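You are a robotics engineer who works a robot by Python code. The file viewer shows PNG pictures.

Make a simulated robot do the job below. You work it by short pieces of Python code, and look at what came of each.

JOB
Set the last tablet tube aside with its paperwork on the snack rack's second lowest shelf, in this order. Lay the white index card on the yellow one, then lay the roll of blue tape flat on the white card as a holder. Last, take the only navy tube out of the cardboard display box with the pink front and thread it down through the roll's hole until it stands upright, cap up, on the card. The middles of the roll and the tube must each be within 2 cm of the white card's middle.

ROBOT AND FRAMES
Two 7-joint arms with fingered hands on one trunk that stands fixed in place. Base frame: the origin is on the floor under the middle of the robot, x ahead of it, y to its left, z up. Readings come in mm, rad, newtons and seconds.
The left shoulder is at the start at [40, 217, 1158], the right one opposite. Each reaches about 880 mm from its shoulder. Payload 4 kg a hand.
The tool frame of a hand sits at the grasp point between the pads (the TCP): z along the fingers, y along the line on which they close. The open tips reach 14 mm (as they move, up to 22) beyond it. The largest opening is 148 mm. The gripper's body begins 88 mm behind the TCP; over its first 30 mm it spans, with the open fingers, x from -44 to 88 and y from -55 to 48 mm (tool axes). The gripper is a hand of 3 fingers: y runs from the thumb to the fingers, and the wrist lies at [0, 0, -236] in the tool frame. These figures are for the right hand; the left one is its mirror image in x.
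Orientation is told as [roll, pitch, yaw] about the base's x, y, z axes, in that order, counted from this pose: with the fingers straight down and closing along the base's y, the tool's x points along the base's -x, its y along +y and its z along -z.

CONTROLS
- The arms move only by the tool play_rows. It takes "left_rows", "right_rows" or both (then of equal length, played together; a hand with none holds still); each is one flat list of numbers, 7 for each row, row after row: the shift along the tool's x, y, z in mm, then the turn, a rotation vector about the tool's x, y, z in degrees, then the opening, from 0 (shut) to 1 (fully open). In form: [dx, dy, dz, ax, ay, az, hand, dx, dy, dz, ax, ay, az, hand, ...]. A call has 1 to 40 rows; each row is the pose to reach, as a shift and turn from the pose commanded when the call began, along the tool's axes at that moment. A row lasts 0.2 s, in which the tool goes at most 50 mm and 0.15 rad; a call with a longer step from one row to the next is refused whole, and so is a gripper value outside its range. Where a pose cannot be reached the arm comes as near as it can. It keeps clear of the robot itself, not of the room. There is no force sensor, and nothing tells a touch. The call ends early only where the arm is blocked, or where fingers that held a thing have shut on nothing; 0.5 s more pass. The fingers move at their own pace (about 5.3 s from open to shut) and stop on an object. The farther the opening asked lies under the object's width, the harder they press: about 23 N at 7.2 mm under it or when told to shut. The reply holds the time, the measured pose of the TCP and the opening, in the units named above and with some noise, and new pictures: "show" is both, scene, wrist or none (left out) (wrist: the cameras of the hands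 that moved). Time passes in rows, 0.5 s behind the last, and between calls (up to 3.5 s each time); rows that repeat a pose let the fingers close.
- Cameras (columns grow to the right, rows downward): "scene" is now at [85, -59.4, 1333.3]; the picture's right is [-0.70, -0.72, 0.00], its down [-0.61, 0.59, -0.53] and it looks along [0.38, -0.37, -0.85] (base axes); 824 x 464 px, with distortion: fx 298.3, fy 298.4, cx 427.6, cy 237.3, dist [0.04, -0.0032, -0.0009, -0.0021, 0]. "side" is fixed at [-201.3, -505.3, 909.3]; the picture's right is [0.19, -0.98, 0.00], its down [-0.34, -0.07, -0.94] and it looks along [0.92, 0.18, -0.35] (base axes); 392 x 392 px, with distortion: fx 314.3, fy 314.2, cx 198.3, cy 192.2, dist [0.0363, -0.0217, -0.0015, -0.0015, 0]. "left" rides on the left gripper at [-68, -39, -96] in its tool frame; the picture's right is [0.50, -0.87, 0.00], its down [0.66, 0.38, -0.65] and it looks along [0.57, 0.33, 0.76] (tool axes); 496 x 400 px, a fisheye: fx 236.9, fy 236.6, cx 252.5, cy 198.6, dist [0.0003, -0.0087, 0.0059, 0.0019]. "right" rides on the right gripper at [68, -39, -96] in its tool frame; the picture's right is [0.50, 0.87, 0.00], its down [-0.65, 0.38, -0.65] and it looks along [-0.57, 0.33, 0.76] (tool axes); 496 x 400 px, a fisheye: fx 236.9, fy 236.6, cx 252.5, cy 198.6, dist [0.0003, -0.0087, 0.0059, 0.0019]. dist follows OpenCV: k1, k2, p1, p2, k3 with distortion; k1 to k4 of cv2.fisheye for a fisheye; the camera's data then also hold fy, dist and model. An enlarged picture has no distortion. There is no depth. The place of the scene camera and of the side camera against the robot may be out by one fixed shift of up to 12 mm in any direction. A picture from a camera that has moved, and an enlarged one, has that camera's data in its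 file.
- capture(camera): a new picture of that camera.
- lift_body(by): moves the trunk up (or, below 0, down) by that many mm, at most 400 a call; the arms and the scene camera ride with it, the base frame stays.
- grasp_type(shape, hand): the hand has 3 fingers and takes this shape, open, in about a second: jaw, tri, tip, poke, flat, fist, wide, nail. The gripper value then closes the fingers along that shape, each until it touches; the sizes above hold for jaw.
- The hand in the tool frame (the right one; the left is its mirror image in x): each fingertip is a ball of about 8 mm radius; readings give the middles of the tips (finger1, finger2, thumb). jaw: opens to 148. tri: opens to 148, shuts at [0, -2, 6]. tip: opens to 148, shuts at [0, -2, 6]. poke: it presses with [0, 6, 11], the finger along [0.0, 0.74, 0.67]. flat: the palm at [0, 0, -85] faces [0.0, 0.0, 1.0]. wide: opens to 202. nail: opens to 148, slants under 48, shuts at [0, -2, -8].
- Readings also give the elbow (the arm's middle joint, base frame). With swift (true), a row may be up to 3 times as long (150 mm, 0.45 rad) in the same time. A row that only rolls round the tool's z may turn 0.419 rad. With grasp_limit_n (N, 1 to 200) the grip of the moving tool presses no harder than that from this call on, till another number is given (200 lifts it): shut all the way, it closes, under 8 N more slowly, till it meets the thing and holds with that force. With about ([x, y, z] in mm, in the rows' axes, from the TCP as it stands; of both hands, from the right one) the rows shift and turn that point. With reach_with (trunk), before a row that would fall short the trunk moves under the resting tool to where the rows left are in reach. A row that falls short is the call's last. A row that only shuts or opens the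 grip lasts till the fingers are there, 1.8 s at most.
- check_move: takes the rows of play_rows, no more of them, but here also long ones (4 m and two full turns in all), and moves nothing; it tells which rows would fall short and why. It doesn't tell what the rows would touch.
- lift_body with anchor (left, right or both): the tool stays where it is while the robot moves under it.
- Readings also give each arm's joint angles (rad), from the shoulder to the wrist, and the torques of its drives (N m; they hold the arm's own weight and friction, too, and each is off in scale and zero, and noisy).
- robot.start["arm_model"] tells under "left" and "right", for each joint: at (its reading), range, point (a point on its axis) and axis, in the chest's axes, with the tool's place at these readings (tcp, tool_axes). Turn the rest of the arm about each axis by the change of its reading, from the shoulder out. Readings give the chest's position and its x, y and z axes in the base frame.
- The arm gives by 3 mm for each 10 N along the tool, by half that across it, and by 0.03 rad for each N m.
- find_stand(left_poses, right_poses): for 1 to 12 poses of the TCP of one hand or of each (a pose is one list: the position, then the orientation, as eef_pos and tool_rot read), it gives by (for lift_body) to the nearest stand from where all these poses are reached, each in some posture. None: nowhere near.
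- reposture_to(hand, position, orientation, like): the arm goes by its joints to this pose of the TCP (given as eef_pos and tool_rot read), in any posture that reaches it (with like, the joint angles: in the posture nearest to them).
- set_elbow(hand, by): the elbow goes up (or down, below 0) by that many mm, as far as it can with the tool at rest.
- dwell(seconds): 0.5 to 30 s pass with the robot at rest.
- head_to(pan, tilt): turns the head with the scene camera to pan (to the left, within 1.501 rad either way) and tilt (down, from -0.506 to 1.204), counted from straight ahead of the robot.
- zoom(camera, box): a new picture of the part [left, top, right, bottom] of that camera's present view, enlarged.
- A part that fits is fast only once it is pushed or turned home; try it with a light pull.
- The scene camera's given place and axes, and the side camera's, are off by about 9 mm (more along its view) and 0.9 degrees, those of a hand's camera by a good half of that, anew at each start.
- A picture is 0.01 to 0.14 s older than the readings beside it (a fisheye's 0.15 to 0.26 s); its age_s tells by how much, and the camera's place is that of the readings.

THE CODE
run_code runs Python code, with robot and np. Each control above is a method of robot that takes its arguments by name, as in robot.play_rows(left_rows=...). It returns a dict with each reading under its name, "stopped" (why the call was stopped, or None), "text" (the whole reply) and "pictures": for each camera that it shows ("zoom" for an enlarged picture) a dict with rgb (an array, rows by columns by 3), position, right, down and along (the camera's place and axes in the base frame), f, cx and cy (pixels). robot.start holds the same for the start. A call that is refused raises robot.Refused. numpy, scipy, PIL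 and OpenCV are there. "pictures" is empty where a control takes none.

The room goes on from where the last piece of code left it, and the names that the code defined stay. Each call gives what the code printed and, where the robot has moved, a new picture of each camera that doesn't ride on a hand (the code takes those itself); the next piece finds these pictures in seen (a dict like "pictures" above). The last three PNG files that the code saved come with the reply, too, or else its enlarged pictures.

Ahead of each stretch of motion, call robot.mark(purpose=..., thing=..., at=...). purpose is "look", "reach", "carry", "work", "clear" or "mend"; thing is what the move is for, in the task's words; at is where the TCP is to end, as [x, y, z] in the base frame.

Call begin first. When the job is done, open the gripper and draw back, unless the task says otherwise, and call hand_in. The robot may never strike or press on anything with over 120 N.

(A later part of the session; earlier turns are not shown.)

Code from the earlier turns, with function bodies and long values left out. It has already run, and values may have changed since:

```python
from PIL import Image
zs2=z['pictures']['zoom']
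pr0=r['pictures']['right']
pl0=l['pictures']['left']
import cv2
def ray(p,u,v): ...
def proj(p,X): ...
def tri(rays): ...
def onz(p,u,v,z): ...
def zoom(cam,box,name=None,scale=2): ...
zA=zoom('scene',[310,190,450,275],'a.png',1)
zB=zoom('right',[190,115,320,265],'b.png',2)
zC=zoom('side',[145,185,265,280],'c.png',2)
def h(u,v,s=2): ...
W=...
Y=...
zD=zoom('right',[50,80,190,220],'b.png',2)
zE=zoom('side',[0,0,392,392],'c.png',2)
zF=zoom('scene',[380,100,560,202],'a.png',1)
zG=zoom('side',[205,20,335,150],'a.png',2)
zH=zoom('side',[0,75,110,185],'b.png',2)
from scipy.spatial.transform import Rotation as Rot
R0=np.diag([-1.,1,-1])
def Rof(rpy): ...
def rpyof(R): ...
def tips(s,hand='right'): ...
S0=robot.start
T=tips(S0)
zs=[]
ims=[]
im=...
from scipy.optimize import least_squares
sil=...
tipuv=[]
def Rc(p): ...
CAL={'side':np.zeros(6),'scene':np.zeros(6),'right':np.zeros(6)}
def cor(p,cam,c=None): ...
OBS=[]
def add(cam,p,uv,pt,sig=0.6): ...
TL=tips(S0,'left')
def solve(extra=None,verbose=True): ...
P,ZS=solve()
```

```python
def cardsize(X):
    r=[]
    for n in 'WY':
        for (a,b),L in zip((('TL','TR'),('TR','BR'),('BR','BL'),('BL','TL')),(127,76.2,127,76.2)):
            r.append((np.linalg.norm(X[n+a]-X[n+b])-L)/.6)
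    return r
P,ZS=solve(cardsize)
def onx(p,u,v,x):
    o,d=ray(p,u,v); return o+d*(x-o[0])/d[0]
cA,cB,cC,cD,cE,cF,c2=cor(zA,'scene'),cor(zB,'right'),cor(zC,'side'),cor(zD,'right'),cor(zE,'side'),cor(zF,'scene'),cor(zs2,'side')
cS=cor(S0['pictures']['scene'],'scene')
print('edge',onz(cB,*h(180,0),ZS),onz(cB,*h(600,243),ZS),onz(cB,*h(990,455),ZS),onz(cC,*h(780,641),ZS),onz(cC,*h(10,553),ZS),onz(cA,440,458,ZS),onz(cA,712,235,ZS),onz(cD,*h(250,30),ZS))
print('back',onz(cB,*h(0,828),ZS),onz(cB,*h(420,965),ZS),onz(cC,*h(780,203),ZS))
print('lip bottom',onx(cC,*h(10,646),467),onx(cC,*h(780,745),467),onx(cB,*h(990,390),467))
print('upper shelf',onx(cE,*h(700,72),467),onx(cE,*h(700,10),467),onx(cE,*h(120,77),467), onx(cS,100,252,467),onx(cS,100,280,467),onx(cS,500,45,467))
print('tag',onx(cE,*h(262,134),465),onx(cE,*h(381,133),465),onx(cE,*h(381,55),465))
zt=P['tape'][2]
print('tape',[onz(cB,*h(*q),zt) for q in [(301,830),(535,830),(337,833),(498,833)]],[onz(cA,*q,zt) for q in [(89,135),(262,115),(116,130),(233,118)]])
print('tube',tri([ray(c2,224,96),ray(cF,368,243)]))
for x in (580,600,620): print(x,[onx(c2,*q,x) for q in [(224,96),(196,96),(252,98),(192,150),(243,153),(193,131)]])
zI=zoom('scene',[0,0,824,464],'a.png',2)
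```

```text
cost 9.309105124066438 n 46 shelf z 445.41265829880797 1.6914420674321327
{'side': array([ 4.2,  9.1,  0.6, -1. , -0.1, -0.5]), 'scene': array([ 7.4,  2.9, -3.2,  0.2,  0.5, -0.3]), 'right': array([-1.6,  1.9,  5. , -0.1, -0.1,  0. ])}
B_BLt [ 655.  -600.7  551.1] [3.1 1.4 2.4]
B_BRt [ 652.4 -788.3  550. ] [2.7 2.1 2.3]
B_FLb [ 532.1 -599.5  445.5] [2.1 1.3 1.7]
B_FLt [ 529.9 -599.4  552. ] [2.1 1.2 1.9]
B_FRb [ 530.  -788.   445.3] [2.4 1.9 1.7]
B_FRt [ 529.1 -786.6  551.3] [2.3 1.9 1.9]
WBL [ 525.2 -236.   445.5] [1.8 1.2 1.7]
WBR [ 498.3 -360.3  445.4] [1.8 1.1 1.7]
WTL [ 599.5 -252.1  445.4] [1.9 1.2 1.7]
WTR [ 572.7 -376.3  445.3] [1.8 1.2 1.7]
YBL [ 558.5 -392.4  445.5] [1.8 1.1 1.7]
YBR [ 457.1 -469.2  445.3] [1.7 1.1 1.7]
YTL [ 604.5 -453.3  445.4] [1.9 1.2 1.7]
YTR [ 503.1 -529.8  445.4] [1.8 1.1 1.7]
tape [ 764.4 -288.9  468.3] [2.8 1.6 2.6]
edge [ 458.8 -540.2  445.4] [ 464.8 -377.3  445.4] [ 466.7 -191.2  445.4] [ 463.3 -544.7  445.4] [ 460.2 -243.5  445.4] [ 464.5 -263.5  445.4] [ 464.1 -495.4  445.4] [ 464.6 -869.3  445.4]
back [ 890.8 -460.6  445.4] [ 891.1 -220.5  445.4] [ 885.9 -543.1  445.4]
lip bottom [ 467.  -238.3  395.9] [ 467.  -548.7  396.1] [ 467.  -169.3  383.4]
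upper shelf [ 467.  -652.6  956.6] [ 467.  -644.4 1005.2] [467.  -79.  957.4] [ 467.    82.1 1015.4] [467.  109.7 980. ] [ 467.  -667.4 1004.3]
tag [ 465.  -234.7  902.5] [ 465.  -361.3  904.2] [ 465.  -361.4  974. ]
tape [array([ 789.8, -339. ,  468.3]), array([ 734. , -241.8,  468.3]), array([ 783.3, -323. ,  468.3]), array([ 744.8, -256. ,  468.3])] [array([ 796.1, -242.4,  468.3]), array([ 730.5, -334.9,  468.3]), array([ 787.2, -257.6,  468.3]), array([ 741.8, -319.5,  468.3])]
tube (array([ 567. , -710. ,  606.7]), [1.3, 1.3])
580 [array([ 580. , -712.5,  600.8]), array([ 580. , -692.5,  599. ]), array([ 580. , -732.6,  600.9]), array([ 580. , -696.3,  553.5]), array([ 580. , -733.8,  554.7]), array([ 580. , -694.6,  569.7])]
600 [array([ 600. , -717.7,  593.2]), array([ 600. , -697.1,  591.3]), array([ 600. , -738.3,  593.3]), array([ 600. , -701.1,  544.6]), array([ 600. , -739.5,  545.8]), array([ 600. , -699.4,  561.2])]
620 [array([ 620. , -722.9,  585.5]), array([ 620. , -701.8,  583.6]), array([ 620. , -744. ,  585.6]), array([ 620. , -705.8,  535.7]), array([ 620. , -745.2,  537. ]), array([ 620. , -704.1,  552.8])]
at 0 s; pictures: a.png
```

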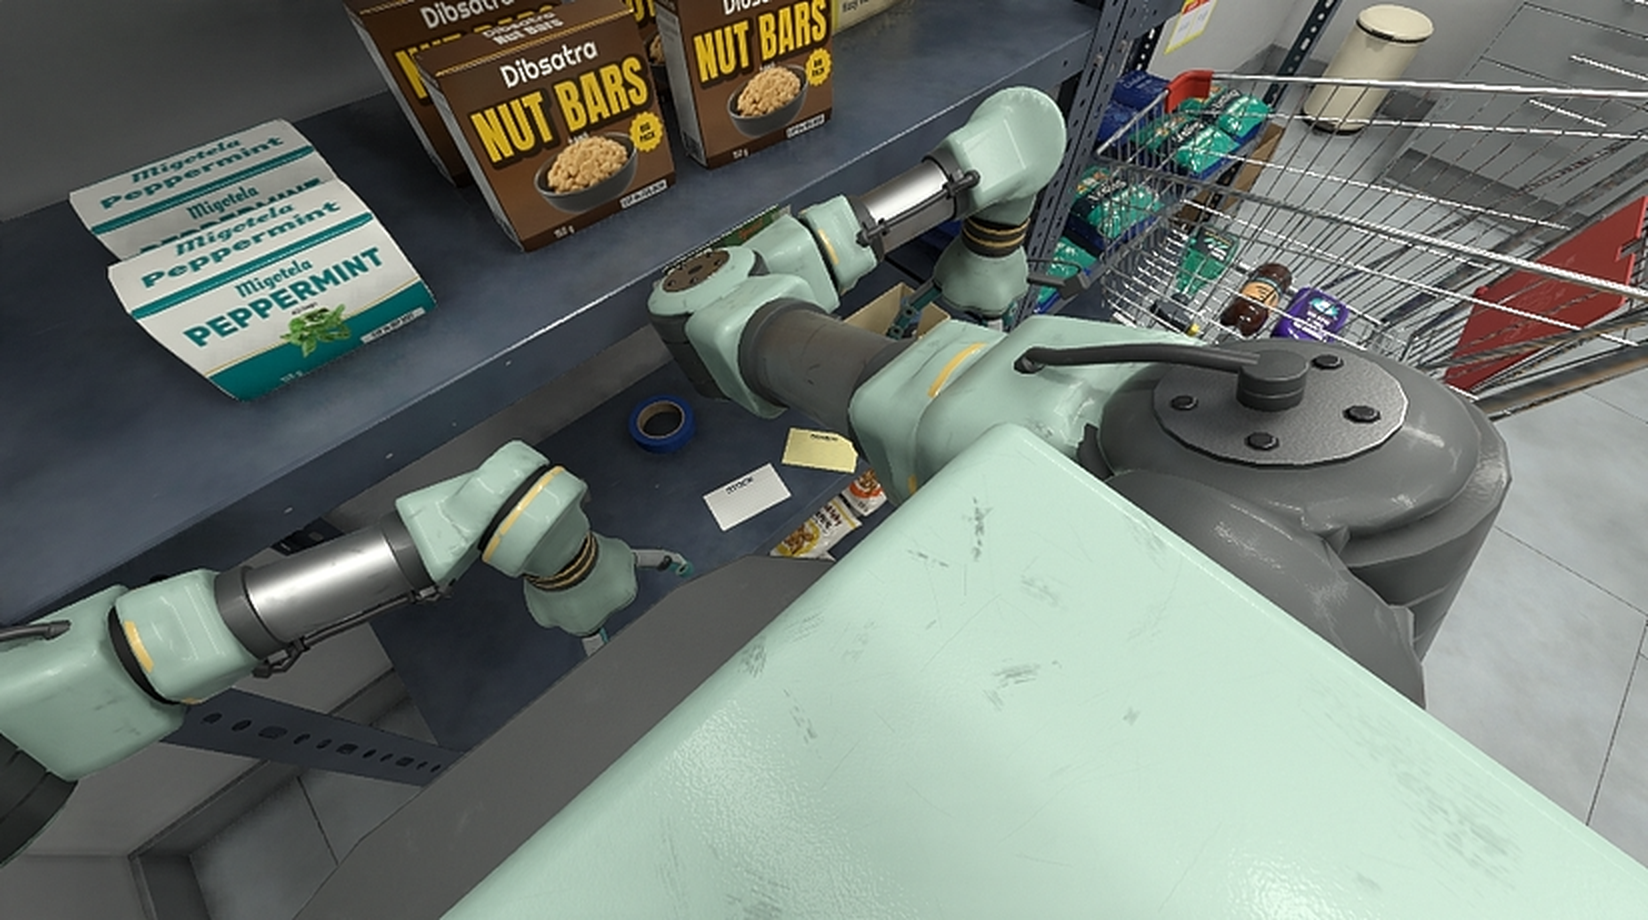

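```python
AM=S0['arm_model']
def fk(q,hand='right',chest=None,axes=None):
    m=AM[hand]; R=np.eye(3); t=np.zeros(3); pts=[]
    for i in range(7):
        p=np.array(m['point'][i]); a=np.array(m['axis'][i]); a=a/np.linalg.norm(a)
        pts.append(R@p+t)
        Ri=Rot.from_rotvec(a*(q[i]-m['at'][i])).as_matrix()
        t=R@(p-Ri@p)+t; R=R@Ri
    C=np.array(S0['chest axes'] if axes is None else axes).T; c=np.array(CH if chest is None else chest)
    return C@(R@np.array(m['tcp'])+t)+c, C@R@np.array(m['tool_axes']).T, np.array(pts)@C.T+c
CH=np.array(S0['chest position'])
print(fk(S0['right_joint angles'])[0],fk(S0['right_joint angles'])[2][3])
CH=CH-[0,0,325]
def ik(p,R,q0,hand='right',q3=None):
    lo,hi=np.array(AM[hand]['range']).T
    def f(q):
        a,B,_=fk(q,hand); r=list(a-p)+list(200*Rot.from_matrix(B@R.T).as_rotvec())+list(0.3*(q-q0))
        if q3 is not None: r.append(100*(q[2]-q3))
        return np.array(r)
    s=least_squares(f,np.clip(q0,lo+.01,hi-.01),bounds=(lo,hi),max_nfev=60)
    return s.x,np.linalg.norm(s.fun[:6])
def ori(yaw,tilt=0,az=0):
    # fingers down with yaw, then leaned so the fingers point towards azimuth az
    a=np.radians(az); ax=np.array([np.sin(a),-np.cos(a),0])
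    return Rot.from_rotvec(ax*np.radians(tilt)).as_matrix()@Rof([0,0,np.radians(yaw)])
np.set_printoptions(precision=2,suppress=True,linewidth=200)
keys={'press':([549,-306,460],ori(90)),'pinch':([447,-312,445],ori(90,90)),'lay':([447,-473,445],ori(90,90)),'tape':([717,-284,465],ori(84,16,-6)),'tapeput':([484,-461,465],ori(90)),'tube':([567,-710,590],ori(47,24,-43))}
rng=np.random.default_rng(0)
for k,(p,R) in keys.items():
    print(k)
    for q3 in (-2,-1.5,-1,-.5,0,.5,1,1.5,2):
        seen_=[]
        for s5,s6 in ((1,1.5),(-1.5,1.5),(1.5,-1.5),(-1,-1.5)):
          for s7 in (-1.5,1.5):
            q,e=ik(np.array(p),R,np.array([.8,.3,q3,1.2,s5,s6,s7]),q3=q3)
            if e<1 and abs(q[2]-q3)<.1 and not any(np.abs(q-x).max()<.2 for x in seen_):
                seen_.append(q); print('  ',q,'elbow',fk(q)[2][3].round())
print('left wrist top',onx(cE,*h(25,18),381))
```

```text
[ 322.2 -505.1  824.6] [ 372.8 -235.6 1006.8]
press
   [ 1.54  0.72 -2.    1.39 -1.88  1.33  0.29] elbow [ 332. -437.  813.]
   [ 1.54  0.72 -2.    1.39  2.01 -1.33 -2.11] elbow [ 332. -437.  813.]
   [ 1.27  0.76 -1.5   1.39  1.88 -1.67 -1.99] elbow [ 313. -446.  750.]
   [ 1.27  0.76 -1.5   1.39 -2.27  1.67  0.14] elbow [ 313. -446.  750.]
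   [ 1.    0.69 -1.    1.39 -2.71  2.04 -0.13] elbow [ 299. -430.  685.]
   [ 1.    0.69 -1.    1.39  1.79 -2.04 -1.91] elbow [ 299. -430.  685.]
   [ 0.79  0.5  -0.5   1.39  1.72 -2.48 -1.82] elbow [ 290. -380.  621.]
   [ 0.79 -0.12  0.5   1.39  1.45  2.77 -1.73] elbow [ 317. -188.  595.]
   [ 0.79 -0.12  0.5   1.39  0.73 -2.77 -2.46] elbow [ 317. -188.  595.]
   [ 1.   -0.34  1.    1.39  1.39  2.22 -1.62] elbow [ 345. -120.  655.]
   [ 1.54 -0.38  2.    1.39  1.14  1.34 -1.38] elbow [ 389. -109.  811.]
   [ 1.54 -0.38  2.    1.39 -1.25 -1.34  2.51] elbow [ 389. -108.  811.]
pinch
   [ 0.72  0.96 -2.    1.87  1.42  1.83  1.72] elbow [ 183. -500.  650.]
   [ 0.72  0.96 -2.    1.87 -0.56 -1.83 -0.26] elbow [ 183. -500.  650.]
   [ 0.37  0.99 -1.5   1.87  1.44  1.52  1.76] elbow [ 122. -507.  624.]
   [ 0.37  0.99 -1.5   1.87 -0.81 -1.52 -0.49] elbow [ 122. -507.  624.]
   [ 0.02  0.93 -1.    1.87  1.45  1.2   1.8 ] elbow [  60. -494.  594.]
   [ 0.02  0.93 -1.    1.87 -1.03 -1.2  -0.68] elbow [  60. -494.  594.]
   [-0.26  0.72 -0.5   1.87  1.44  0.77  1.87] elbow [  -9. -446.  552.]
   [-0.26  0.72 -0.5   1.87 -1.3  -0.77 -0.88] elbow [  -9. -446.  552.]
   [-0.38  0.31 -0.    1.87  1.03  0.15  2.32] elbow [ -62. -329.  499.]
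   [-0.38  0.31 -0.    1.87 -2.03 -0.15 -0.74] elbow [ -62. -328.  499.]
   [-0.26 -0.16  0.5   1.87  1.72 -0.61  1.72] elbow [ -29. -174.  476.]
   [-0.26 -0.16  0.5   1.87 -1.73  0.61 -1.73] elbow [ -29. -174.  476.]
lay
   [ 0.72  1.19 -2.    1.6   1.37  1.58  2.29] elbow [ 137. -546.  704.]
   [ 0.72  1.19 -2.    1.6  -0.84 -1.58  0.09] elbow [ 137. -546.  704.]
   [ 0.37  1.21 -1.5   1.6   1.33  1.37  2.33] elbow [  97. -549.  688.]
   [ 0.37  1.21 -1.5   1.6  -1.03 -1.37 -0.03] elbow [  97. -549.  688.]
   [ 0.01  1.17 -1.    1.6   1.28  1.16  2.39] elbow [  58. -543.  668.]
   [ 0.01  1.17 -1.    1.6  -1.23 -1.16 -0.12] elbow [  58. -543.  668.]
   [-0.27  1.03 -0.5   1.6   1.16  0.86  2.51] elbow [  10. -522.  633.]
   [-0.27  1.03 -0.5   1.6  -1.52 -0.86 -0.18] elbow [  10. -522.  633.]
   [-0.4   0.72 -0.    1.6   0.65  0.44  2.99] elbow [ -39. -458.  568.]
   [-0.4   0.72 -0.    1.6  -2.27 -0.44  0.06] elbow [ -39. -458.  568.]
   [-0.27  0.3   0.5   1.6   2.25 -0.55  1.54] elbow [ -29. -339.  494.]
   [-0.27  0.3   0.5   1.6  -1.17  0.55 -1.88] elbow [ -29. -339.  494.]
   [ 0.01 -0.01  1.    1.6   1.86 -1.17  1.92] elbow [  61. -239.  468.]
   [ 0.01 -0.01  1.    1.6  -1.92  1.17 -1.86] elbow [  61. -239.  468.]
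   [ 0.37 -0.13  1.5   1.6   1.75 -1.77  2.05] elbow [ 172. -200.  492.]
   [ 0.37 -0.13  1.5   1.6  -2.49  1.77 -2.19] elbow [ 172. -200.  492.]
   [ 0.72 -0.06  2.    1.6   1.71 -2.38  2.15] elbow [ 273. -222.  551.]
tape
   [ 1.45  0.34 -2.    0.61  2.09 -1.12 -2.44] elbow [ 389. -312.  779.]
   [ 1.45  0.34 -2.    0.61 -1.66  1.12  0.09] elbow [ 389. -312.  779.]
   [ 1.33  0.36 -1.5   0.61  1.71 -1.31 -2.38] elbow [ 382. -317.  749.]
   [ 1.33  0.36 -1.5   0.61 -2.17  1.31  0.03] elbow [ 382. -317.  749.]
   [ 1.2   0.32 -1.    0.61 -2.65  1.49 -0.11] elbow [ 376. -308.  720.]
   [ 1.2   0.32 -1.    0.61  1.36 -1.49 -2.39] elbow [ 376. -308.  720.]
   [ 1.11  0.23 -0.5   0.61  0.98 -1.63 -2.46] elbow [ 373. -285.  698.]
   [ 1.08  0.1   0.    0.61  2.67  1.69 -0.49] elbow [ 374. -253.  688.]
   [ 1.08  0.1  -0.    0.61  0.56 -1.69 -2.6 ] elbow [ 374. -253.  688.]
   [ 1.11 -0.03  0.5   0.61  2.23  1.65 -0.65] elbow [ 379. -220.  695.]
   [ 1.11 -0.03  0.5   0.61  0.08 -1.65 -2.8 ] elbow [ 379. -220.  695.]
   [ 1.2  -0.13  1.    0.61  1.83  1.52 -0.73] elbow [ 386. -196.  717.]
   [ 1.2  -0.13  1.    0.61 -0.42 -1.52 -2.99] elbow [ 386. -196.  717.]
   [ 1.33 -0.17  1.5   0.61  1.46  1.33 -0.75] elbow [ 394. -186.  746.]
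   [ 1.45 -0.14  2.    0.61  1.07  1.13 -0.69] elbow [ 401. -191.  778.]
tapeput
   [ 1.56  1.07 -2.    1.45 -1.9   1.33 -0.  ] elbow [ 238. -524.  818.]
   [ 1.56  1.07 -2.    1.45  1.99 -1.33 -2.4 ] elbow [ 238. -524.  818.]
   [ 1.23  1.1  -1.5   1.45 -2.17  1.58 -0.1 ] elbow [ 222. -529.  772.]
   [ 1.23  1.1  -1.5   1.45  1.91 -1.58 -2.31] elbow [ 222. -529.  772.]
   [ 0.92  1.05 -1.    1.45 -2.46  1.85 -0.26] elbow [ 212. -521.  723.]
   [ 0.92  1.05 -1.    1.45  1.85 -1.85 -2.24] elbow [ 212. -521.  723.]
   [ 0.67  0.9  -0.5   1.45  1.8  -2.2  -2.15] elbow [ 209. -493.  662.]
   [ 0.57  0.61  0.    1.45  2.48  2.79 -1.31] elbow [ 227. -425.  597.]
   [ 0.57  0.61 -0.    1.45  1.8  -2.79 -1.99] elbow [ 227. -425.  597.]
   [ 0.92 -0.02  1.    1.45  1.36  2.48 -2.06] elbow [ 341. -234.  625.]
   [ 0.93 -0.03  1.01  1.45  0.14 -2.47  3.  ] elbow [ 342. -232.  626.]
   [ 1.23 -0.13  1.5   1.45  1.3   1.89 -1.92] elbow [ 386. -200.  715.]
   [ 1.23 -0.13  1.5   1.45 -0.63 -1.89  2.43] elbow [ 386. -200.  715.]
   [ 1.56 -0.07  2.    1.45  1.15  1.35 -1.76] elbow [ 406. -219.  815.]
   [ 1.56 -0.07  2.    1.45 -1.23 -1.35  2.14] elbow [ 406. -219.  815.]
tube
   [ 1.68  1.03 -2.    0.68  2.03 -1.19 -2.38] elbow [ 252. -515.  843.]
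   [ 1.68  1.03 -2.    0.68 -1.77  1.19  0.1 ] elbow [ 252. -515.  843.]
   [ 1.48  1.04 -1.5   0.68  1.76 -1.35 -2.33] elbow [ 248. -518.  817.]
   [ 1.48  1.04 -1.5   0.68 -2.15  1.35  0.04] elbow [ 248. -518.  817.]
   [ 1.29  1.01 -1.    0.68  1.51 -1.51 -2.32] elbow [ 251. -513.  790.]
   [ 1.29  1.01 -1.    0.68 -2.51  1.51 -0.06] elbow [ 251. -513.  790.]
   [ 1.15  0.93 -0.5   0.68  1.22 -1.66 -2.36] elbow [ 261. -501.  764.]
   [ 1.11  0.79  0.01  0.67  2.86  1.78 -0.44] elbow [ 284. -476.  745.]
   [ 1.1   0.79 -0.    0.68  0.85 -1.78 -2.47] elbow [ 282. -477.  744.]
   [ 1.15  0.64  0.5   0.68  2.38  1.79 -0.65] elbow [ 311. -446.  742.]
   [ 1.15  0.64  0.5   0.68  0.35 -1.79 -2.67] elbow [ 311. -446.  742.]
   [ 1.29  0.51  1.    0.68  1.91  1.66 -0.79] elbow [ 338. -418.  765.]
   [ 1.29  0.51  1.    0.68 -0.24 -1.66 -2.93] elbow [ 338. -418.  765.]
   [ 1.48  0.46  1.5   0.68  1.47  1.41 -0.82] elbow [ 353. -405.  807.]
   [ 1.68  0.49  2.    0.68  1.    1.13 -0.73] elbow [ 349. -413.  853.]
left wrist top [381.   -46.11 999.69]
at 0 s; pictures: none, as the robot has not moved
```

```python
from scipy.spatial.transform import Slerp
ST=dict(S0)
CMD={k:(np.array(S0[k+'_eef_pos'],float),Rof(S0[k+'_tool_rot'])) for k in ('left','right')}
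def rows_of(poses,hand='right'):
    p0,Rr=CMD[hand]; out=[]
    for p,R,g in poses:
        out+=list(Rr.T@(np.array(p)-p0))+list(np.degrees(Rot.from_matrix(Rr.T@R).as_rotvec()))+[g]
    return [float(x) for x in out]
r=robot.check_move(right_rows=rows_of([([400,-420,680],ori(60,30),1),([440,-400,600],ori(90,90),1)]))
print(r)
r=robot.check_move(right_rows=rows_of([([400,-420,680],ori(-60,30),1),([440,-400,600],ori(-90,90),1)]))
print(r)
for k,(p,R) in keys.items():
    print(k,robot.find_stand(right_poses=[list(map(float,p))+list(map(float,rpyof(R)))])['text'])
print(robot.find_stand(right_poses=[list(map(float,p))+list(map(float,rpyof(R))) for p,R in keys.values()])['text'])
cl=pl0
im=Image.fromarray(pl0['rgb']); im.resize((992,800),Image.LANCZOS).save('c.png')
print('column edge in side cam',[onx(cE,*h(*q),x) for q in [(14,385),(40,520),(70,650),(95,740)] for x in (50,150)])
```

```text
{'stopped': None, 'text': 'right hand would fall short: row 2 (row 2: joint 5, 7 at its end (1 is at the shoulder); short by 22.0 mm and 0.279 rad; another posture of the arm reaches the last pose; with reach_with the robot looks for a place from which the rows are in reach)\nright fingertips at the last pose, as now bent (base frame): [[445.0, -471.0, 561.0], [445.0, -329.0, 561.0], [445.0, -400.0, 684.0]]', 'right hand would fall short': 'row 2 (row 2: joint 5, 7 at its end (1 is at the shoulder); short by 22.0 mm and 0.279 rad; another posture of the arm reaches the last pose; with reach_with the robot looks for a place from which the rows are in reach)', 'right fingertips at the last pose, as now bent (base frame)': [[445.0, -471.0, 561.0], [445.0, -329.0, 561.0], [445.0, -400.0, 684.0]], 'pictures': {}}
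{'stopped': None, 'text': 'every row is in reach\nright fingertips at the last pose, as now bent (base frame): [[445.0, -329.0, 643.0], [445.0, -471.0, 643.0], [445.0, -400.0, 520.0]]', 'every row is in reach': '', 'right fingertips at the last pose, as now bent (base frame)': [[445.0, -329.0, 643.0], [445.0, -471.0, 643.0], [445.0, -400.0, 520.0]], 'pictures': {}}
press by: -300.0
pinch by: -300.0
lay by: -300.0
tape by: None
tapeput by: -300.0
tube by: None
by: None
column edge in side cam [array([  50.  , -265.33,  783.44]), array([ 150.  , -168.69,  737.18]), array([  50.  , -262.45,  703.97]), array([ 150.  , -164.68,  626.3 ]), array([  50.  , -262.61,  612.93]), array([ 150.  , -164.91,  499.28]), array([  50.  , -265.92,  539.84]), array([ 150.  , -169.52,  397.32])]
at 0 s; pictures: scene, side, c.png
```

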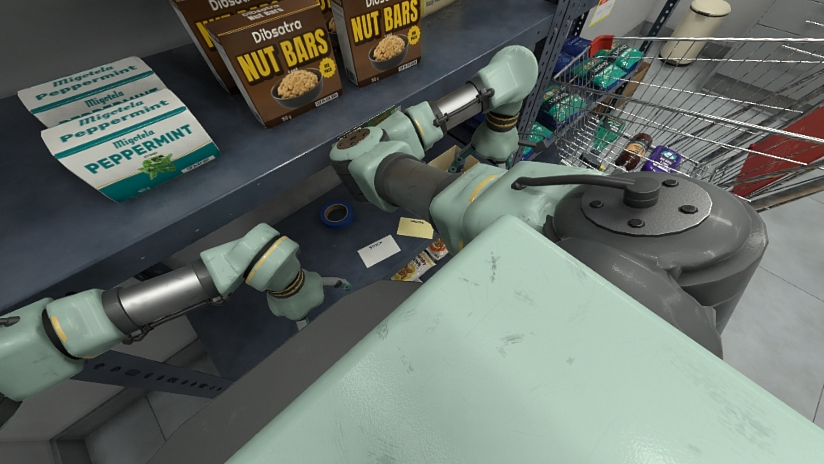

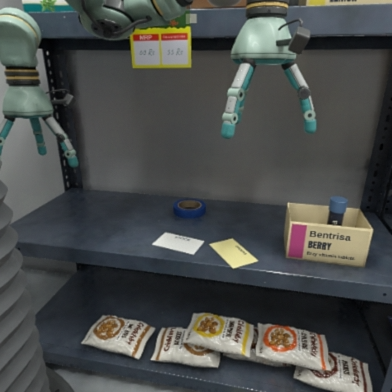

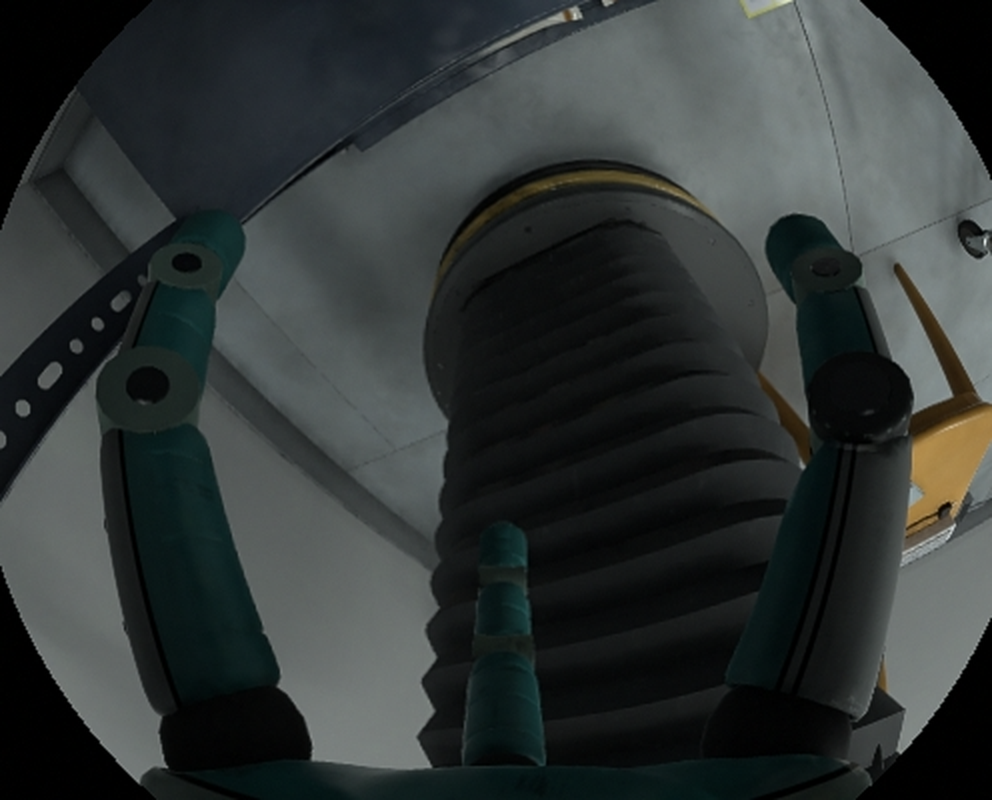

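```python
def chk(poses,dz=0,hand='right'):
    r=robot.check_move(**{hand+'_rows':rows_of([(np.array(p[0],float)+[0,0,dz],p[1],p[2] if len(p)>2 else .3) for p in poses],hand)})
    return r['text'].split('\n')[0][:420]
for dz in (325,250,190):
  for yaw0,yp in ((-50,-90),(0,-90),(110,90),(60,90)):
    path=[([470,-380,520],ori(yaw0*.7)),([549,-306,480],ori(yaw0)),([549,-306,460],ori(yaw0)),([509,-300,460],ori(yaw0-41)),([470,-305,490],ori(yp,20)),([420,-310,470],ori(yp,60)),([415,-310,445],ori(yp,90)),([447,-310,445],ori(yp,90)),([447,-473,450],ori(yp,90))]
    print(dz,yaw0,yp,chk(path,dz))
for t in (14,16,18,20,24):
    print('tape',t,chk([([549,-306,500],ori(50)),([717,-284,465],ori(84,t,-6))],327))
for t in (20,22,24,27,30):
    print('tube',t,chk([([567,-710,590],ori(47,t,-43))],327))
```

```text
325 -50 -90 right hand would fall short: row 7, 8, 9 (row 7: the arm would meet the other arm; short by 22.0 mm and 0.506 rad; another posture of the arm reaches the last pose; with reach_with the robot looks for a place from which the rows are in reach)
325 0 -90 right hand would fall short: row 7, 8, 9 (row 7: the arm would meet the other arm; short by 22.0 mm and 0.506 rad; another posture of the arm reaches the last pose; with reach_with the robot looks for a place from which the rows are in reach)
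325 110 90 right hand would fall short: row 6, 7, 8, 9 (row 6: joint 2, 7 at its end (1 is at the shoulder); short by 13.0 mm and 0.175 rad; another posture of the arm reaches the last pose; with reach_with the robot looks for a place from which the rows are in reach)
325 60 90 right hand would fall short: row 6, 7, 8, 9 (row 6: joint 2, 7 at its end (1 is at the shoulder); short by 13.0 mm and 0.175 rad; another posture of the arm reaches the last pose; with reach_with the robot looks for a place from which the rows are in reach)
250 -50 -90 right hand would fall short: row 6, 7, 8 (row 6: the arm would meet the other arm; short by 8.0 mm and 0.105 rad; another posture of the arm reaches the last pose; with reach_with the robot looks for a place from which the rows are in reach)
250 0 -90 right hand would fall short: row 7, 8 (row 7: the arm would meet the other arm; short by 26.0 mm and 0.559 rad; another posture of the arm reaches the last pose; with reach_with the robot looks for a place from which the rows are in reach)
250 110 90 right hand would fall short: row 6, 7, 8, 9 (row 6: the arm would meet the other arm; short by 18.0 mm and 0.227 rad; another posture of the arm reaches the last pose; with reach_with the robot looks for a place from which the rows are in reach)
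250 60 90 right hand would fall short: row 6, 7, 8, 9 (row 6: the arm would meet the other arm; short by 17.0 mm and 0.209 rad; another posture of the arm reaches the last pose; with reach_with the robot looks for a place from which the rows are in reach)
190 -50 -90 right hand would fall short: row 6, 7, 8 (row 6: the arm would meet the other arm; short by 4.0 mm and 0.052 rad; another posture of the arm reaches the last pose; with reach_with the robot looks for a place from which the rows are in reach)
190 0 -90 right hand would fall short: row 6, 7, 8 (row 6: the arm would meet the other arm; short by 9.0 mm and 0.122 rad; another posture of the arm reaches the last pose; with reach_with the robot looks for a place from which the rows are in reach)
190 110 90 right hand would fall short: row 6, 7, 8, 9 (row 6: the arm would meet the other arm; short by 26.0 mm and 0.367 rad; another posture of the arm reaches the last pose; with reach_with the robot looks for a place from which the rows are in reach)
190 60 90 right hand would fall short: row 6, 7, 8, 9 (row 6: the arm would meet the other arm; short by 36.0 mm and 0.506 rad; another posture of the arm reaches the last pose; with reach_with the robot looks for a place from which the rows are in reach)
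tape 14 every row is in reach
tape 16 every row is in reach
tape 18 every row is in reach
tape 20 every row is in reach
tape 24 every row is in reach
tube 20 every row is in reach
tube 22 every row is in reach
tube 24 every row is in reach
tube 27 every row is in reach
tube 30 every row is in reach
at 0 s; pictures: scene, side
```

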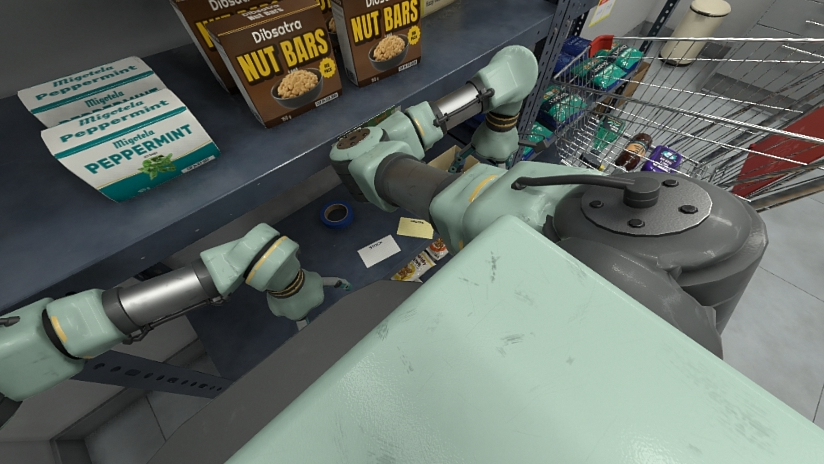

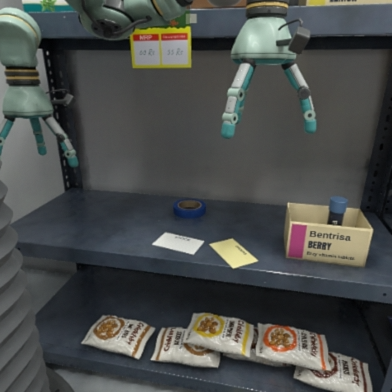

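```python
LP=([290,200,760],ori(0),1)
def chk2(poses,dz=0):
    rr=rows_of([(np.array(p[0],float)+[0,0,dz],p[1],p[2] if len(p)>2 else .3) for p in poses])
    ll=rows_of([LP]*len(poses),'left')
    r=robot.check_move(right_rows=rr,left_rows=ll)
    return ' | '.join(l[:150] for l in r['text'].split('\n') if 'fingertips' not in l)
import time; t0=time.time()
for dz in (325,250,190):
  for yaw0,yp in ((-50,-90),(110,90),(-120,-270)):
    path=[([470,-380,520],ori(yaw0*.7)),([549,-306,480],ori(yaw0)),([549,-306,460],ori(yaw0)),([509,-300,460],ori(yaw0-41)),([470,-305,490],ori(yp,20)),([420,-310,470],ori(yp,60)),([415,-310,445],ori(yp,90)),([447,-310,445],ori(yp,90)),([447,-473,450],ori(yp,90))]
    print(dz,yaw0,yp,chk2(path,dz))
print(time.time()-t0)
```

```text
325 -50 -90 right hand would fall short: row 7 (row 7: the arm would meet the robot's body; short by 15.0 mm and 0.297 rad; another posture of the arm reaches the
325 110 90 right hand would fall short: row 6, 7, 8, 9 (row 6: joint 2, 7 at its end (1 is at the shoulder); short by 13.0 mm and 0.175 rad; another posture of t
325 -120 -270 right hand would fall short: row 5, 6, 7, 8, 9 (row 5: the arm would meet the robot's body; short by 9.0 mm and 0.716 rad; another posture of the arm 
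250 -50 -90 every row is in reach
250 110 90 right hand would fall short: row 6, 7, 8, 9 (row 6: the arm would meet the robot's body; short by 8.0 mm and 0.105 rad; another posture of the arm rea
250 -120 -270 right hand would fall short: row 6, 7, 8, 9 (row 6: the arm would meet the robot's body; short by 6.0 mm and 0.087 rad; another posture of the arm rea
190 -50 -90 every row is in reach
190 110 90 right hand would fall short: row 7, 8, 9 (row 7: the arm would meet the robot's body; short by 26.0 mm and 0.593 rad; another posture of the arm reach
190 -120 -270 right hand would fall short: row 7, 8, 9 (row 7: the arm would meet the robot's body; short by 27.0 mm and 0.593 rad; another posture of the arm reach
21.901036262512207
at 0 s; pictures: scene, side
```

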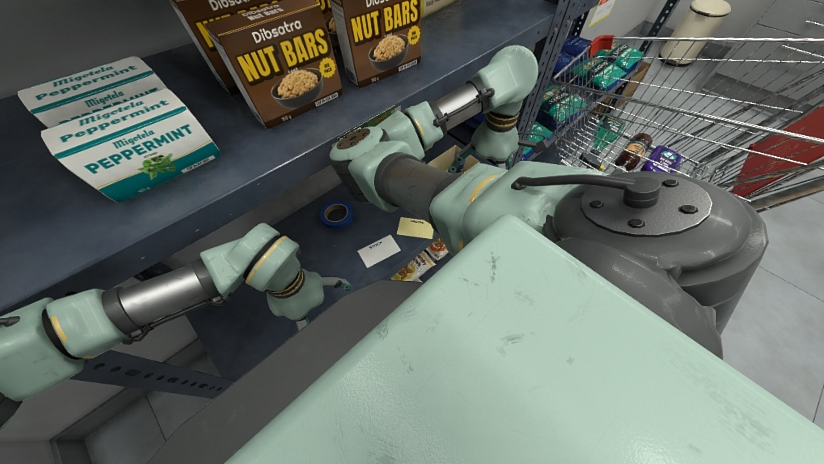

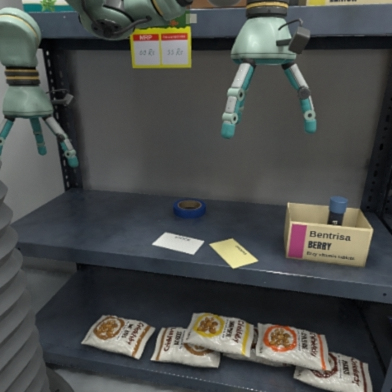

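```python
def cardpath(yaw0=-50,yp=-90):
    return [([470,-380,520],ori(yaw0*.7)),([549,-306,480],ori(yaw0)),([549,-306,460],ori(yaw0)),([509,-300,460],ori(yaw0-41)),([470,-305,490],ori(yp,20)),([420,-310,470],ori(yp,60)),([415,-310,445],ori(yp,90)),([447,-310,445],ori(yp,90)),([447,-473,450],ori(yp,90))]
for dz in (250,290):
  e=327-dz
  for mid in ((-40,30),(-160,-230)):
    path=cardpath()+[([410,-473,450],ori(-90,90)),([450,-450,520],ori(-90,55)),([550,-380,520],ori(mid[0],30)),([650,-320,520+e],ori(mid[1],20)),([717,-284,465+e],ori(84,15,-6)),([700,-300,500+e],ori(84,15,-6)),([490,-438,465+e],ori(60)),([490,-438,630+e],ori(60,10)),([567,-710,590+e],ori(47,21,-43)),([540,-650,700+e],ori(47,25,-20)),([531,-461,590+e],ori(47))]
    print(dz,mid,chk2(path,dz))
```

```text
250 (-40, 30) every row is in reach
250 (-160, -230) every row is in reach
290 (-40, 30) right hand would fall short: row 7 (row 7: the arm would meet the robot's body; short by 7.0 mm and 0.14 rad; another posture of the arm reaches the l
290 (-160, -230) right hand would fall short: row 7 (row 7: the arm would meet the robot's body; short by 7.0 mm and 0.14 rad; another posture of the arm reaches the l
at 0 s; pictures: scene, side
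```

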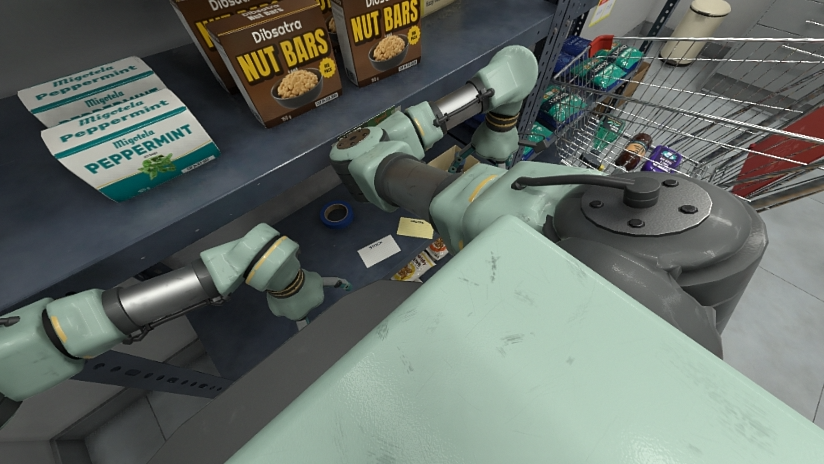

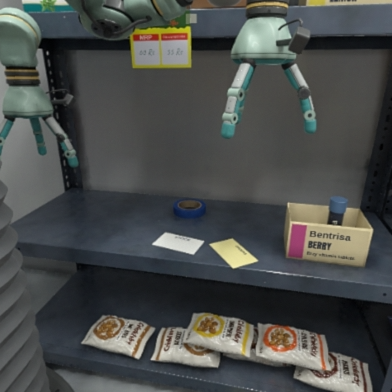

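```python
def hor(az,t=90): return ori(-90+az,t,az)
for dz in (327,):
  for az in (12,22):
   for yaw0 in (-30,-60):
    d=np.array([np.cos(np.radians(az)),np.sin(np.radians(az)),0]); pp=np.array([447,-335,445.])
    path=[([470,-380,520],ori(yaw0*.7)),([549,-306,480],ori(yaw0)),([549,-306,460],ori(yaw0)),([503,-306,460],ori(yaw0-33+az)),(pp+[10,10,45],hor(az,25)),(pp-d*25+[0,0,25],hor(az,60)),(pp-d*35,hor(az)),(pp,hor(az)),([447,-473,450],hor(-8))]
    path+=[([410,-468,450],hor(-8)),([450,-450,520],ori(-90,55)),([550,-380,520],ori(-40,30)),([650,-320,520],ori(30,20)),([717,-284,465],ori(84,15,-6)),([700,-300,500],ori(84,15,-6)),([490,-438,465],ori(60)),([490,-438,630],ori(60,10)),([567,-710,590],ori(47,21,-43)),([540,-650,700],ori(47,25,-20)),([531,-461,590],ori(47))]
    print(dz,az,yaw0,chk2(path,dz))
```

```text
327 12 -30 right hand would fall short: row 7, 8, 9, 10, 11 (row 7: joint 3, 6 at its end (1 is at the shoulder); short by 23.0 mm and 0.489 rad; another posture
327 12 -60 right hand would fall short: row 7, 8, 9, 10, 11 (row 7: joint 3, 6 at its end (1 is at the shoulder); short by 23.0 mm and 0.489 rad; another posture
327 22 -30 right hand would fall short: row 7, 8, 9, 10, 11 (row 7: joint 3, 6 at its end (1 is at the shoulder); short by 20.0 mm and 0.401 rad; another posture
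327 22 -60 right hand would fall short: row 7, 8, 9, 10, 11 (row 7: joint 3, 6 at its end (1 is at the shoulder); short by 20.0 mm and 0.401 rad; another posture
at 0 s; pictures: scene, side
```

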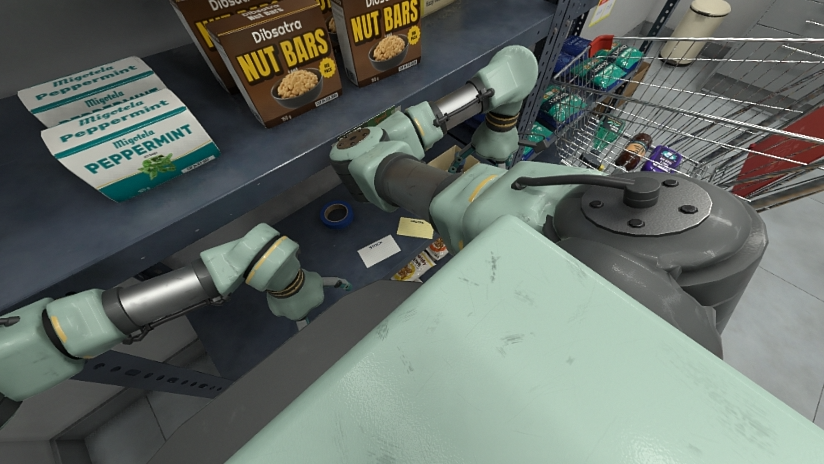

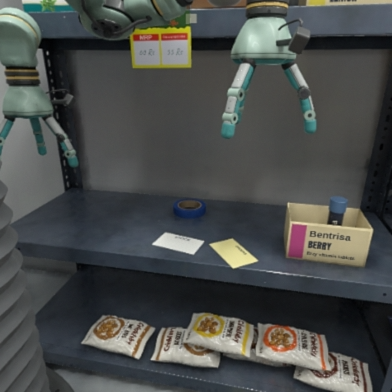

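```python
print('skirting',[onz(pl0,*h(*q),0).round() for q in [(62,180),(330,455),(430,540)]])
print('shelf left',[onz(pl0,*h(*q),445).round() for q in [(80,90),(175,215),(330,150),(560,12)]])
print('base',[onz(pl0,*h(*q),0).round() for q in [(590,160),(480,200),(690,195)]])
qL=np.array(S0['left_joint angles'])
CH=np.array(S0['chest position'])
for lp in ([330,40,700],[325,80,680],[310,120,660]):
    q,e=ik(np.array(lp),ori(0),qL,'left'); print(lp,q,fk(q,'left')[2][3])
    LP=(lp,ori(0),1)
    for az in (-4,):
        d=np.array([np.cos(np.radians(az)),np.sin(np.radians(az)),0]); pp=np.array([447,-318,445.]); yaw0=-45
        path=[([470,-380,520],ori(yaw0*.7)),([549,-306,480],ori(yaw0)),([549,-306,460],ori(yaw0)),([503,-306,460],ori(yaw0-33+az)),(pp+[10,10,45],hor(az,25)),(pp-d*25+[0,0,25],hor(az,60)),(pp-d*35,hor(az)),(pp,hor(az)),([447,-473,450],hor(-8)),([410,-468,445],hor(-8))]
        print(chk2(path,225))
```

```text
skirting [array([900., 812.,   0.]), array([-105.,  781.,    0.]), array([-572.,  787.,    0.])]
shelf left [array([693., 230., 445.]), array([519., 232., 445.]), array([464.,  69., 445.]), array([ 464., -135.,  445.])]
base [array([ 229., -122.,    0.]), array([255.,  80.,   0.]), array([  91., -263.,    0.])]
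[330, 40, 700] [ 1.17  0.33 -1.89  1.99 -2.59  1.61 -0.26] [ 363.14  306.77 1012.03]
every row is in reach
[325, 80, 680] [ 1.14  0.43 -1.92  2.03 -2.64  1.56 -0.28] [ 346.95  343.87 1005.01]
every row is in reach
[310, 120, 660] [ 1.09  0.54 -1.96  2.06 -2.7   1.5  -0.29] [325.58 379.65 997.8 ]
every row is in reach
at 0 s; pictures: scene, side
```

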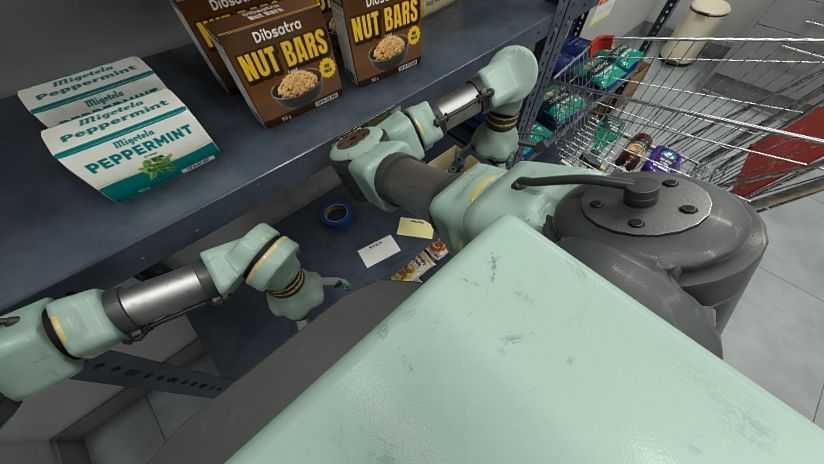

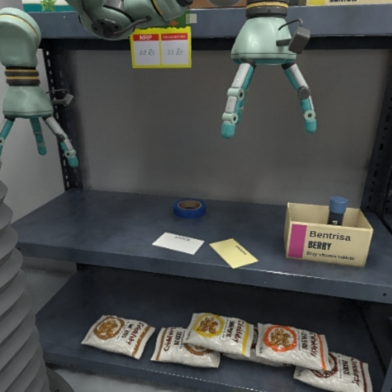

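```python
def upd(r,sync=False):
    global ST,CH
    ST={**ST,**{k:v for k,v in r.items() if k!='pictures'}}
    CH=np.array(ST['chest position'])
    if sync:
        for k in ('left','right'): CMD[k]=(np.array(ST[k+'_eef_pos'],float),Rof(ST[k+'_tool_rot']))
    print('t',ST['time'],'stopped',r['stopped'],'pos',ST['right_eef_pos'],'cmd',CMD['right'][0],'roterr',np.degrees(Rot.from_matrix(Rof(ST['right_tool_rot'])@CMD['right'][1].T).as_rotvec()),'w',ST['right_grip_width'])
    print(' q',ST['right_joint angles'],'tau',ST['right_joint torques'],'elbow',ST['right_elbow'],'tips',ST['right_fingertips'],'chest',ST['chest position'])
robot.mark(purpose='reach',thing='white index card',at=[327,-504,596])
r=robot.lift_body(by=-225); upd(r,True); print(r['text'])
pr=robot.capture(camera='right')['pictures']['right']
Image.fromarray(pr['rgb']).resize((992,800),Image.LANCZOS).save('c.png')
```

```text
t 3.4 stopped None pos [325.5, -504.5, 597.0] cmd [ 325.5 -504.5  597. ] roterr [0. 0. 0.] w 147.9
 q [1.138, -0.031, 1.471, 1.958, 1.131, 2.267, -1.108] tau [19.09, 0.78, -6.46, 1.39, 0.01, 0.12, -0.01] elbow [375.4, -233.3, 783.7] tips [[70.9, 42.1, 6.0], [-70.8, 41.2, 5.8], [0.2, -81.9, 5.7]] chest [3.3, -2.0, 932.7]
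time: 3.4
left_eef_pos: [380.5, -40.9, 495.4]
left_tool_rot: [0.001, 0.001, -0.001]
left_grip_width: 147.8
left_shape: jaw
left_fingertips: [[-70.9, 40.8, 5.3], [70.8, 41.4, 5.9], [0.0, -82.1, 5.8]]
left_joint angles: [1.223, 0.117, -1.81, 1.721, -2.452, 1.628, -0.368]
left_joint torques: [16.1, -2.66, 6.86, 1.76, -0.1, -0.08, 0.25]
left_elbow: [381.5, 232.3, 798.7]
right_eef_pos: [325.5, -504.5, 597.0]
right_tool_rot: [0.001, 0.002, 0.001]
right_grip_width: 147.9
right_shape: jaw
right_fingertips: [[70.9, 42.1, 6.0], [-70.8, 41.2, 5.8], [0.2, -81.9, 5.7]]
right_joint angles: [1.138, -0.031, 1.471, 1.958, 1.131, 2.267, -1.108]
right_joint torques: [19.09, 0.78, -6.46, 1.39, 0.01, 0.12, -0.01]
right_elbow: [375.4, -233.3, 783.7]
trunk travel left (down, up): [-104.0, 402.0]
chest position: [3.3, -2.0, 932.7]
chest axes: [[1.0, 0.0, -0.0043], [0.0, 1.0, 0.0012], [0.0043, -0.0012, 1.0]]
head pan, tilt: [-0.773, 1.005]
at 3 s; pictures: scene, side, c.png
```

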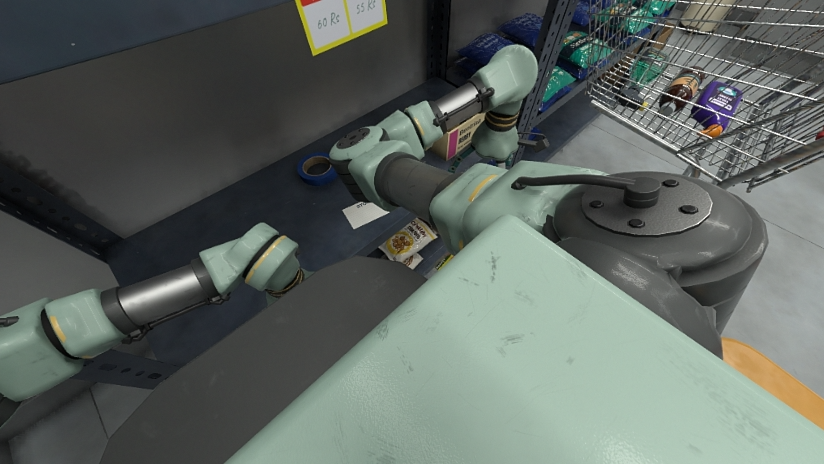

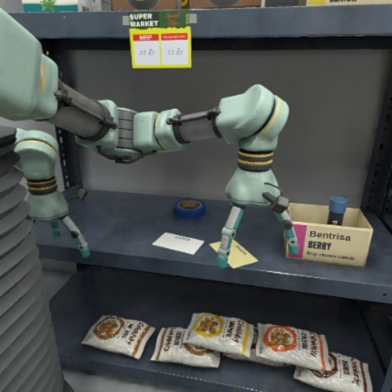

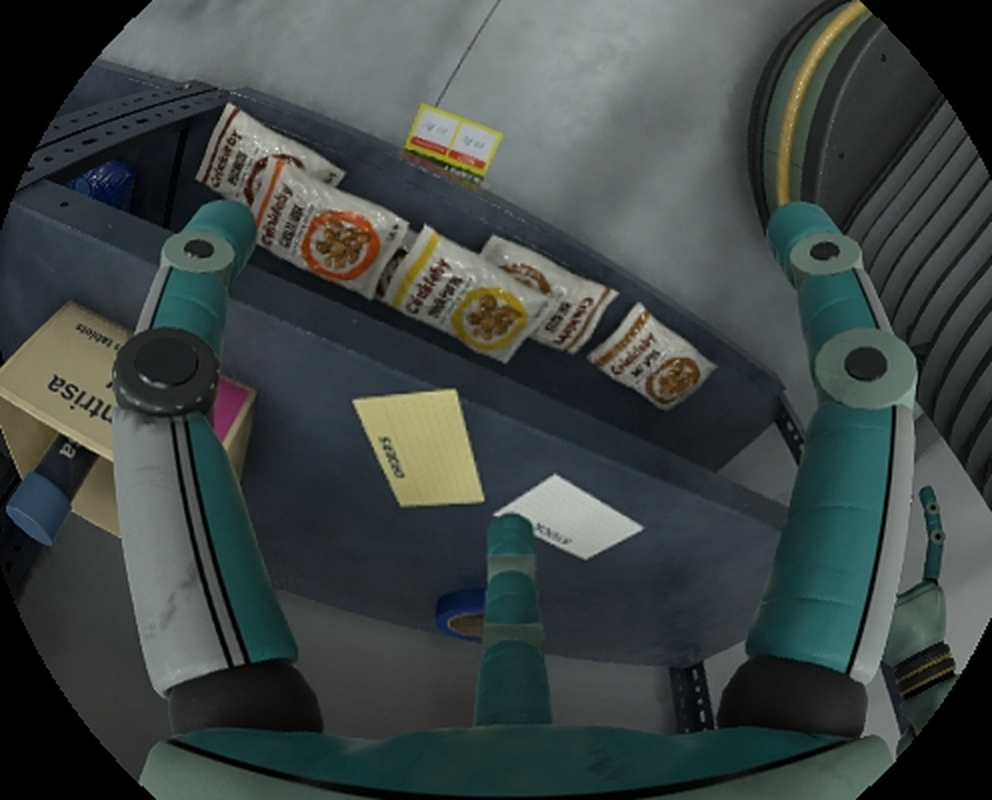

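```python
zJ=zoom('right',[170,165,330,305],'a.png',2)
zK=zoom('right',[0,190,80,280],'b.png',2)
zL=zoom('scene',[280,145,440,235],'c.png',1)
for n in P:
    if n[0] in 'WY': print(n,proj(cor(zJ,'right'),P[n])[0]*2+.5,proj(cor(zL,'scene'),P[n])[0])
```

```text
WBL [920.39 645.25] [376.2  432.35]
WBR [654.33 478.61] [590.72 330.79]
WTL [746.66 733.33] [317.37 333.46]
WTR [481.1  593.56] [525.83 240.17]
YBL [457.71 555.07] [563.73 238.79]
YBR [378.   239.36] [785.55 266.44]
YTL [215.49 573.57] [591.52 142.07]
YTR [ 76.84 269.36] [803.29 167.63]
at 3 s; pictures: a.png, b.png, c.png
```

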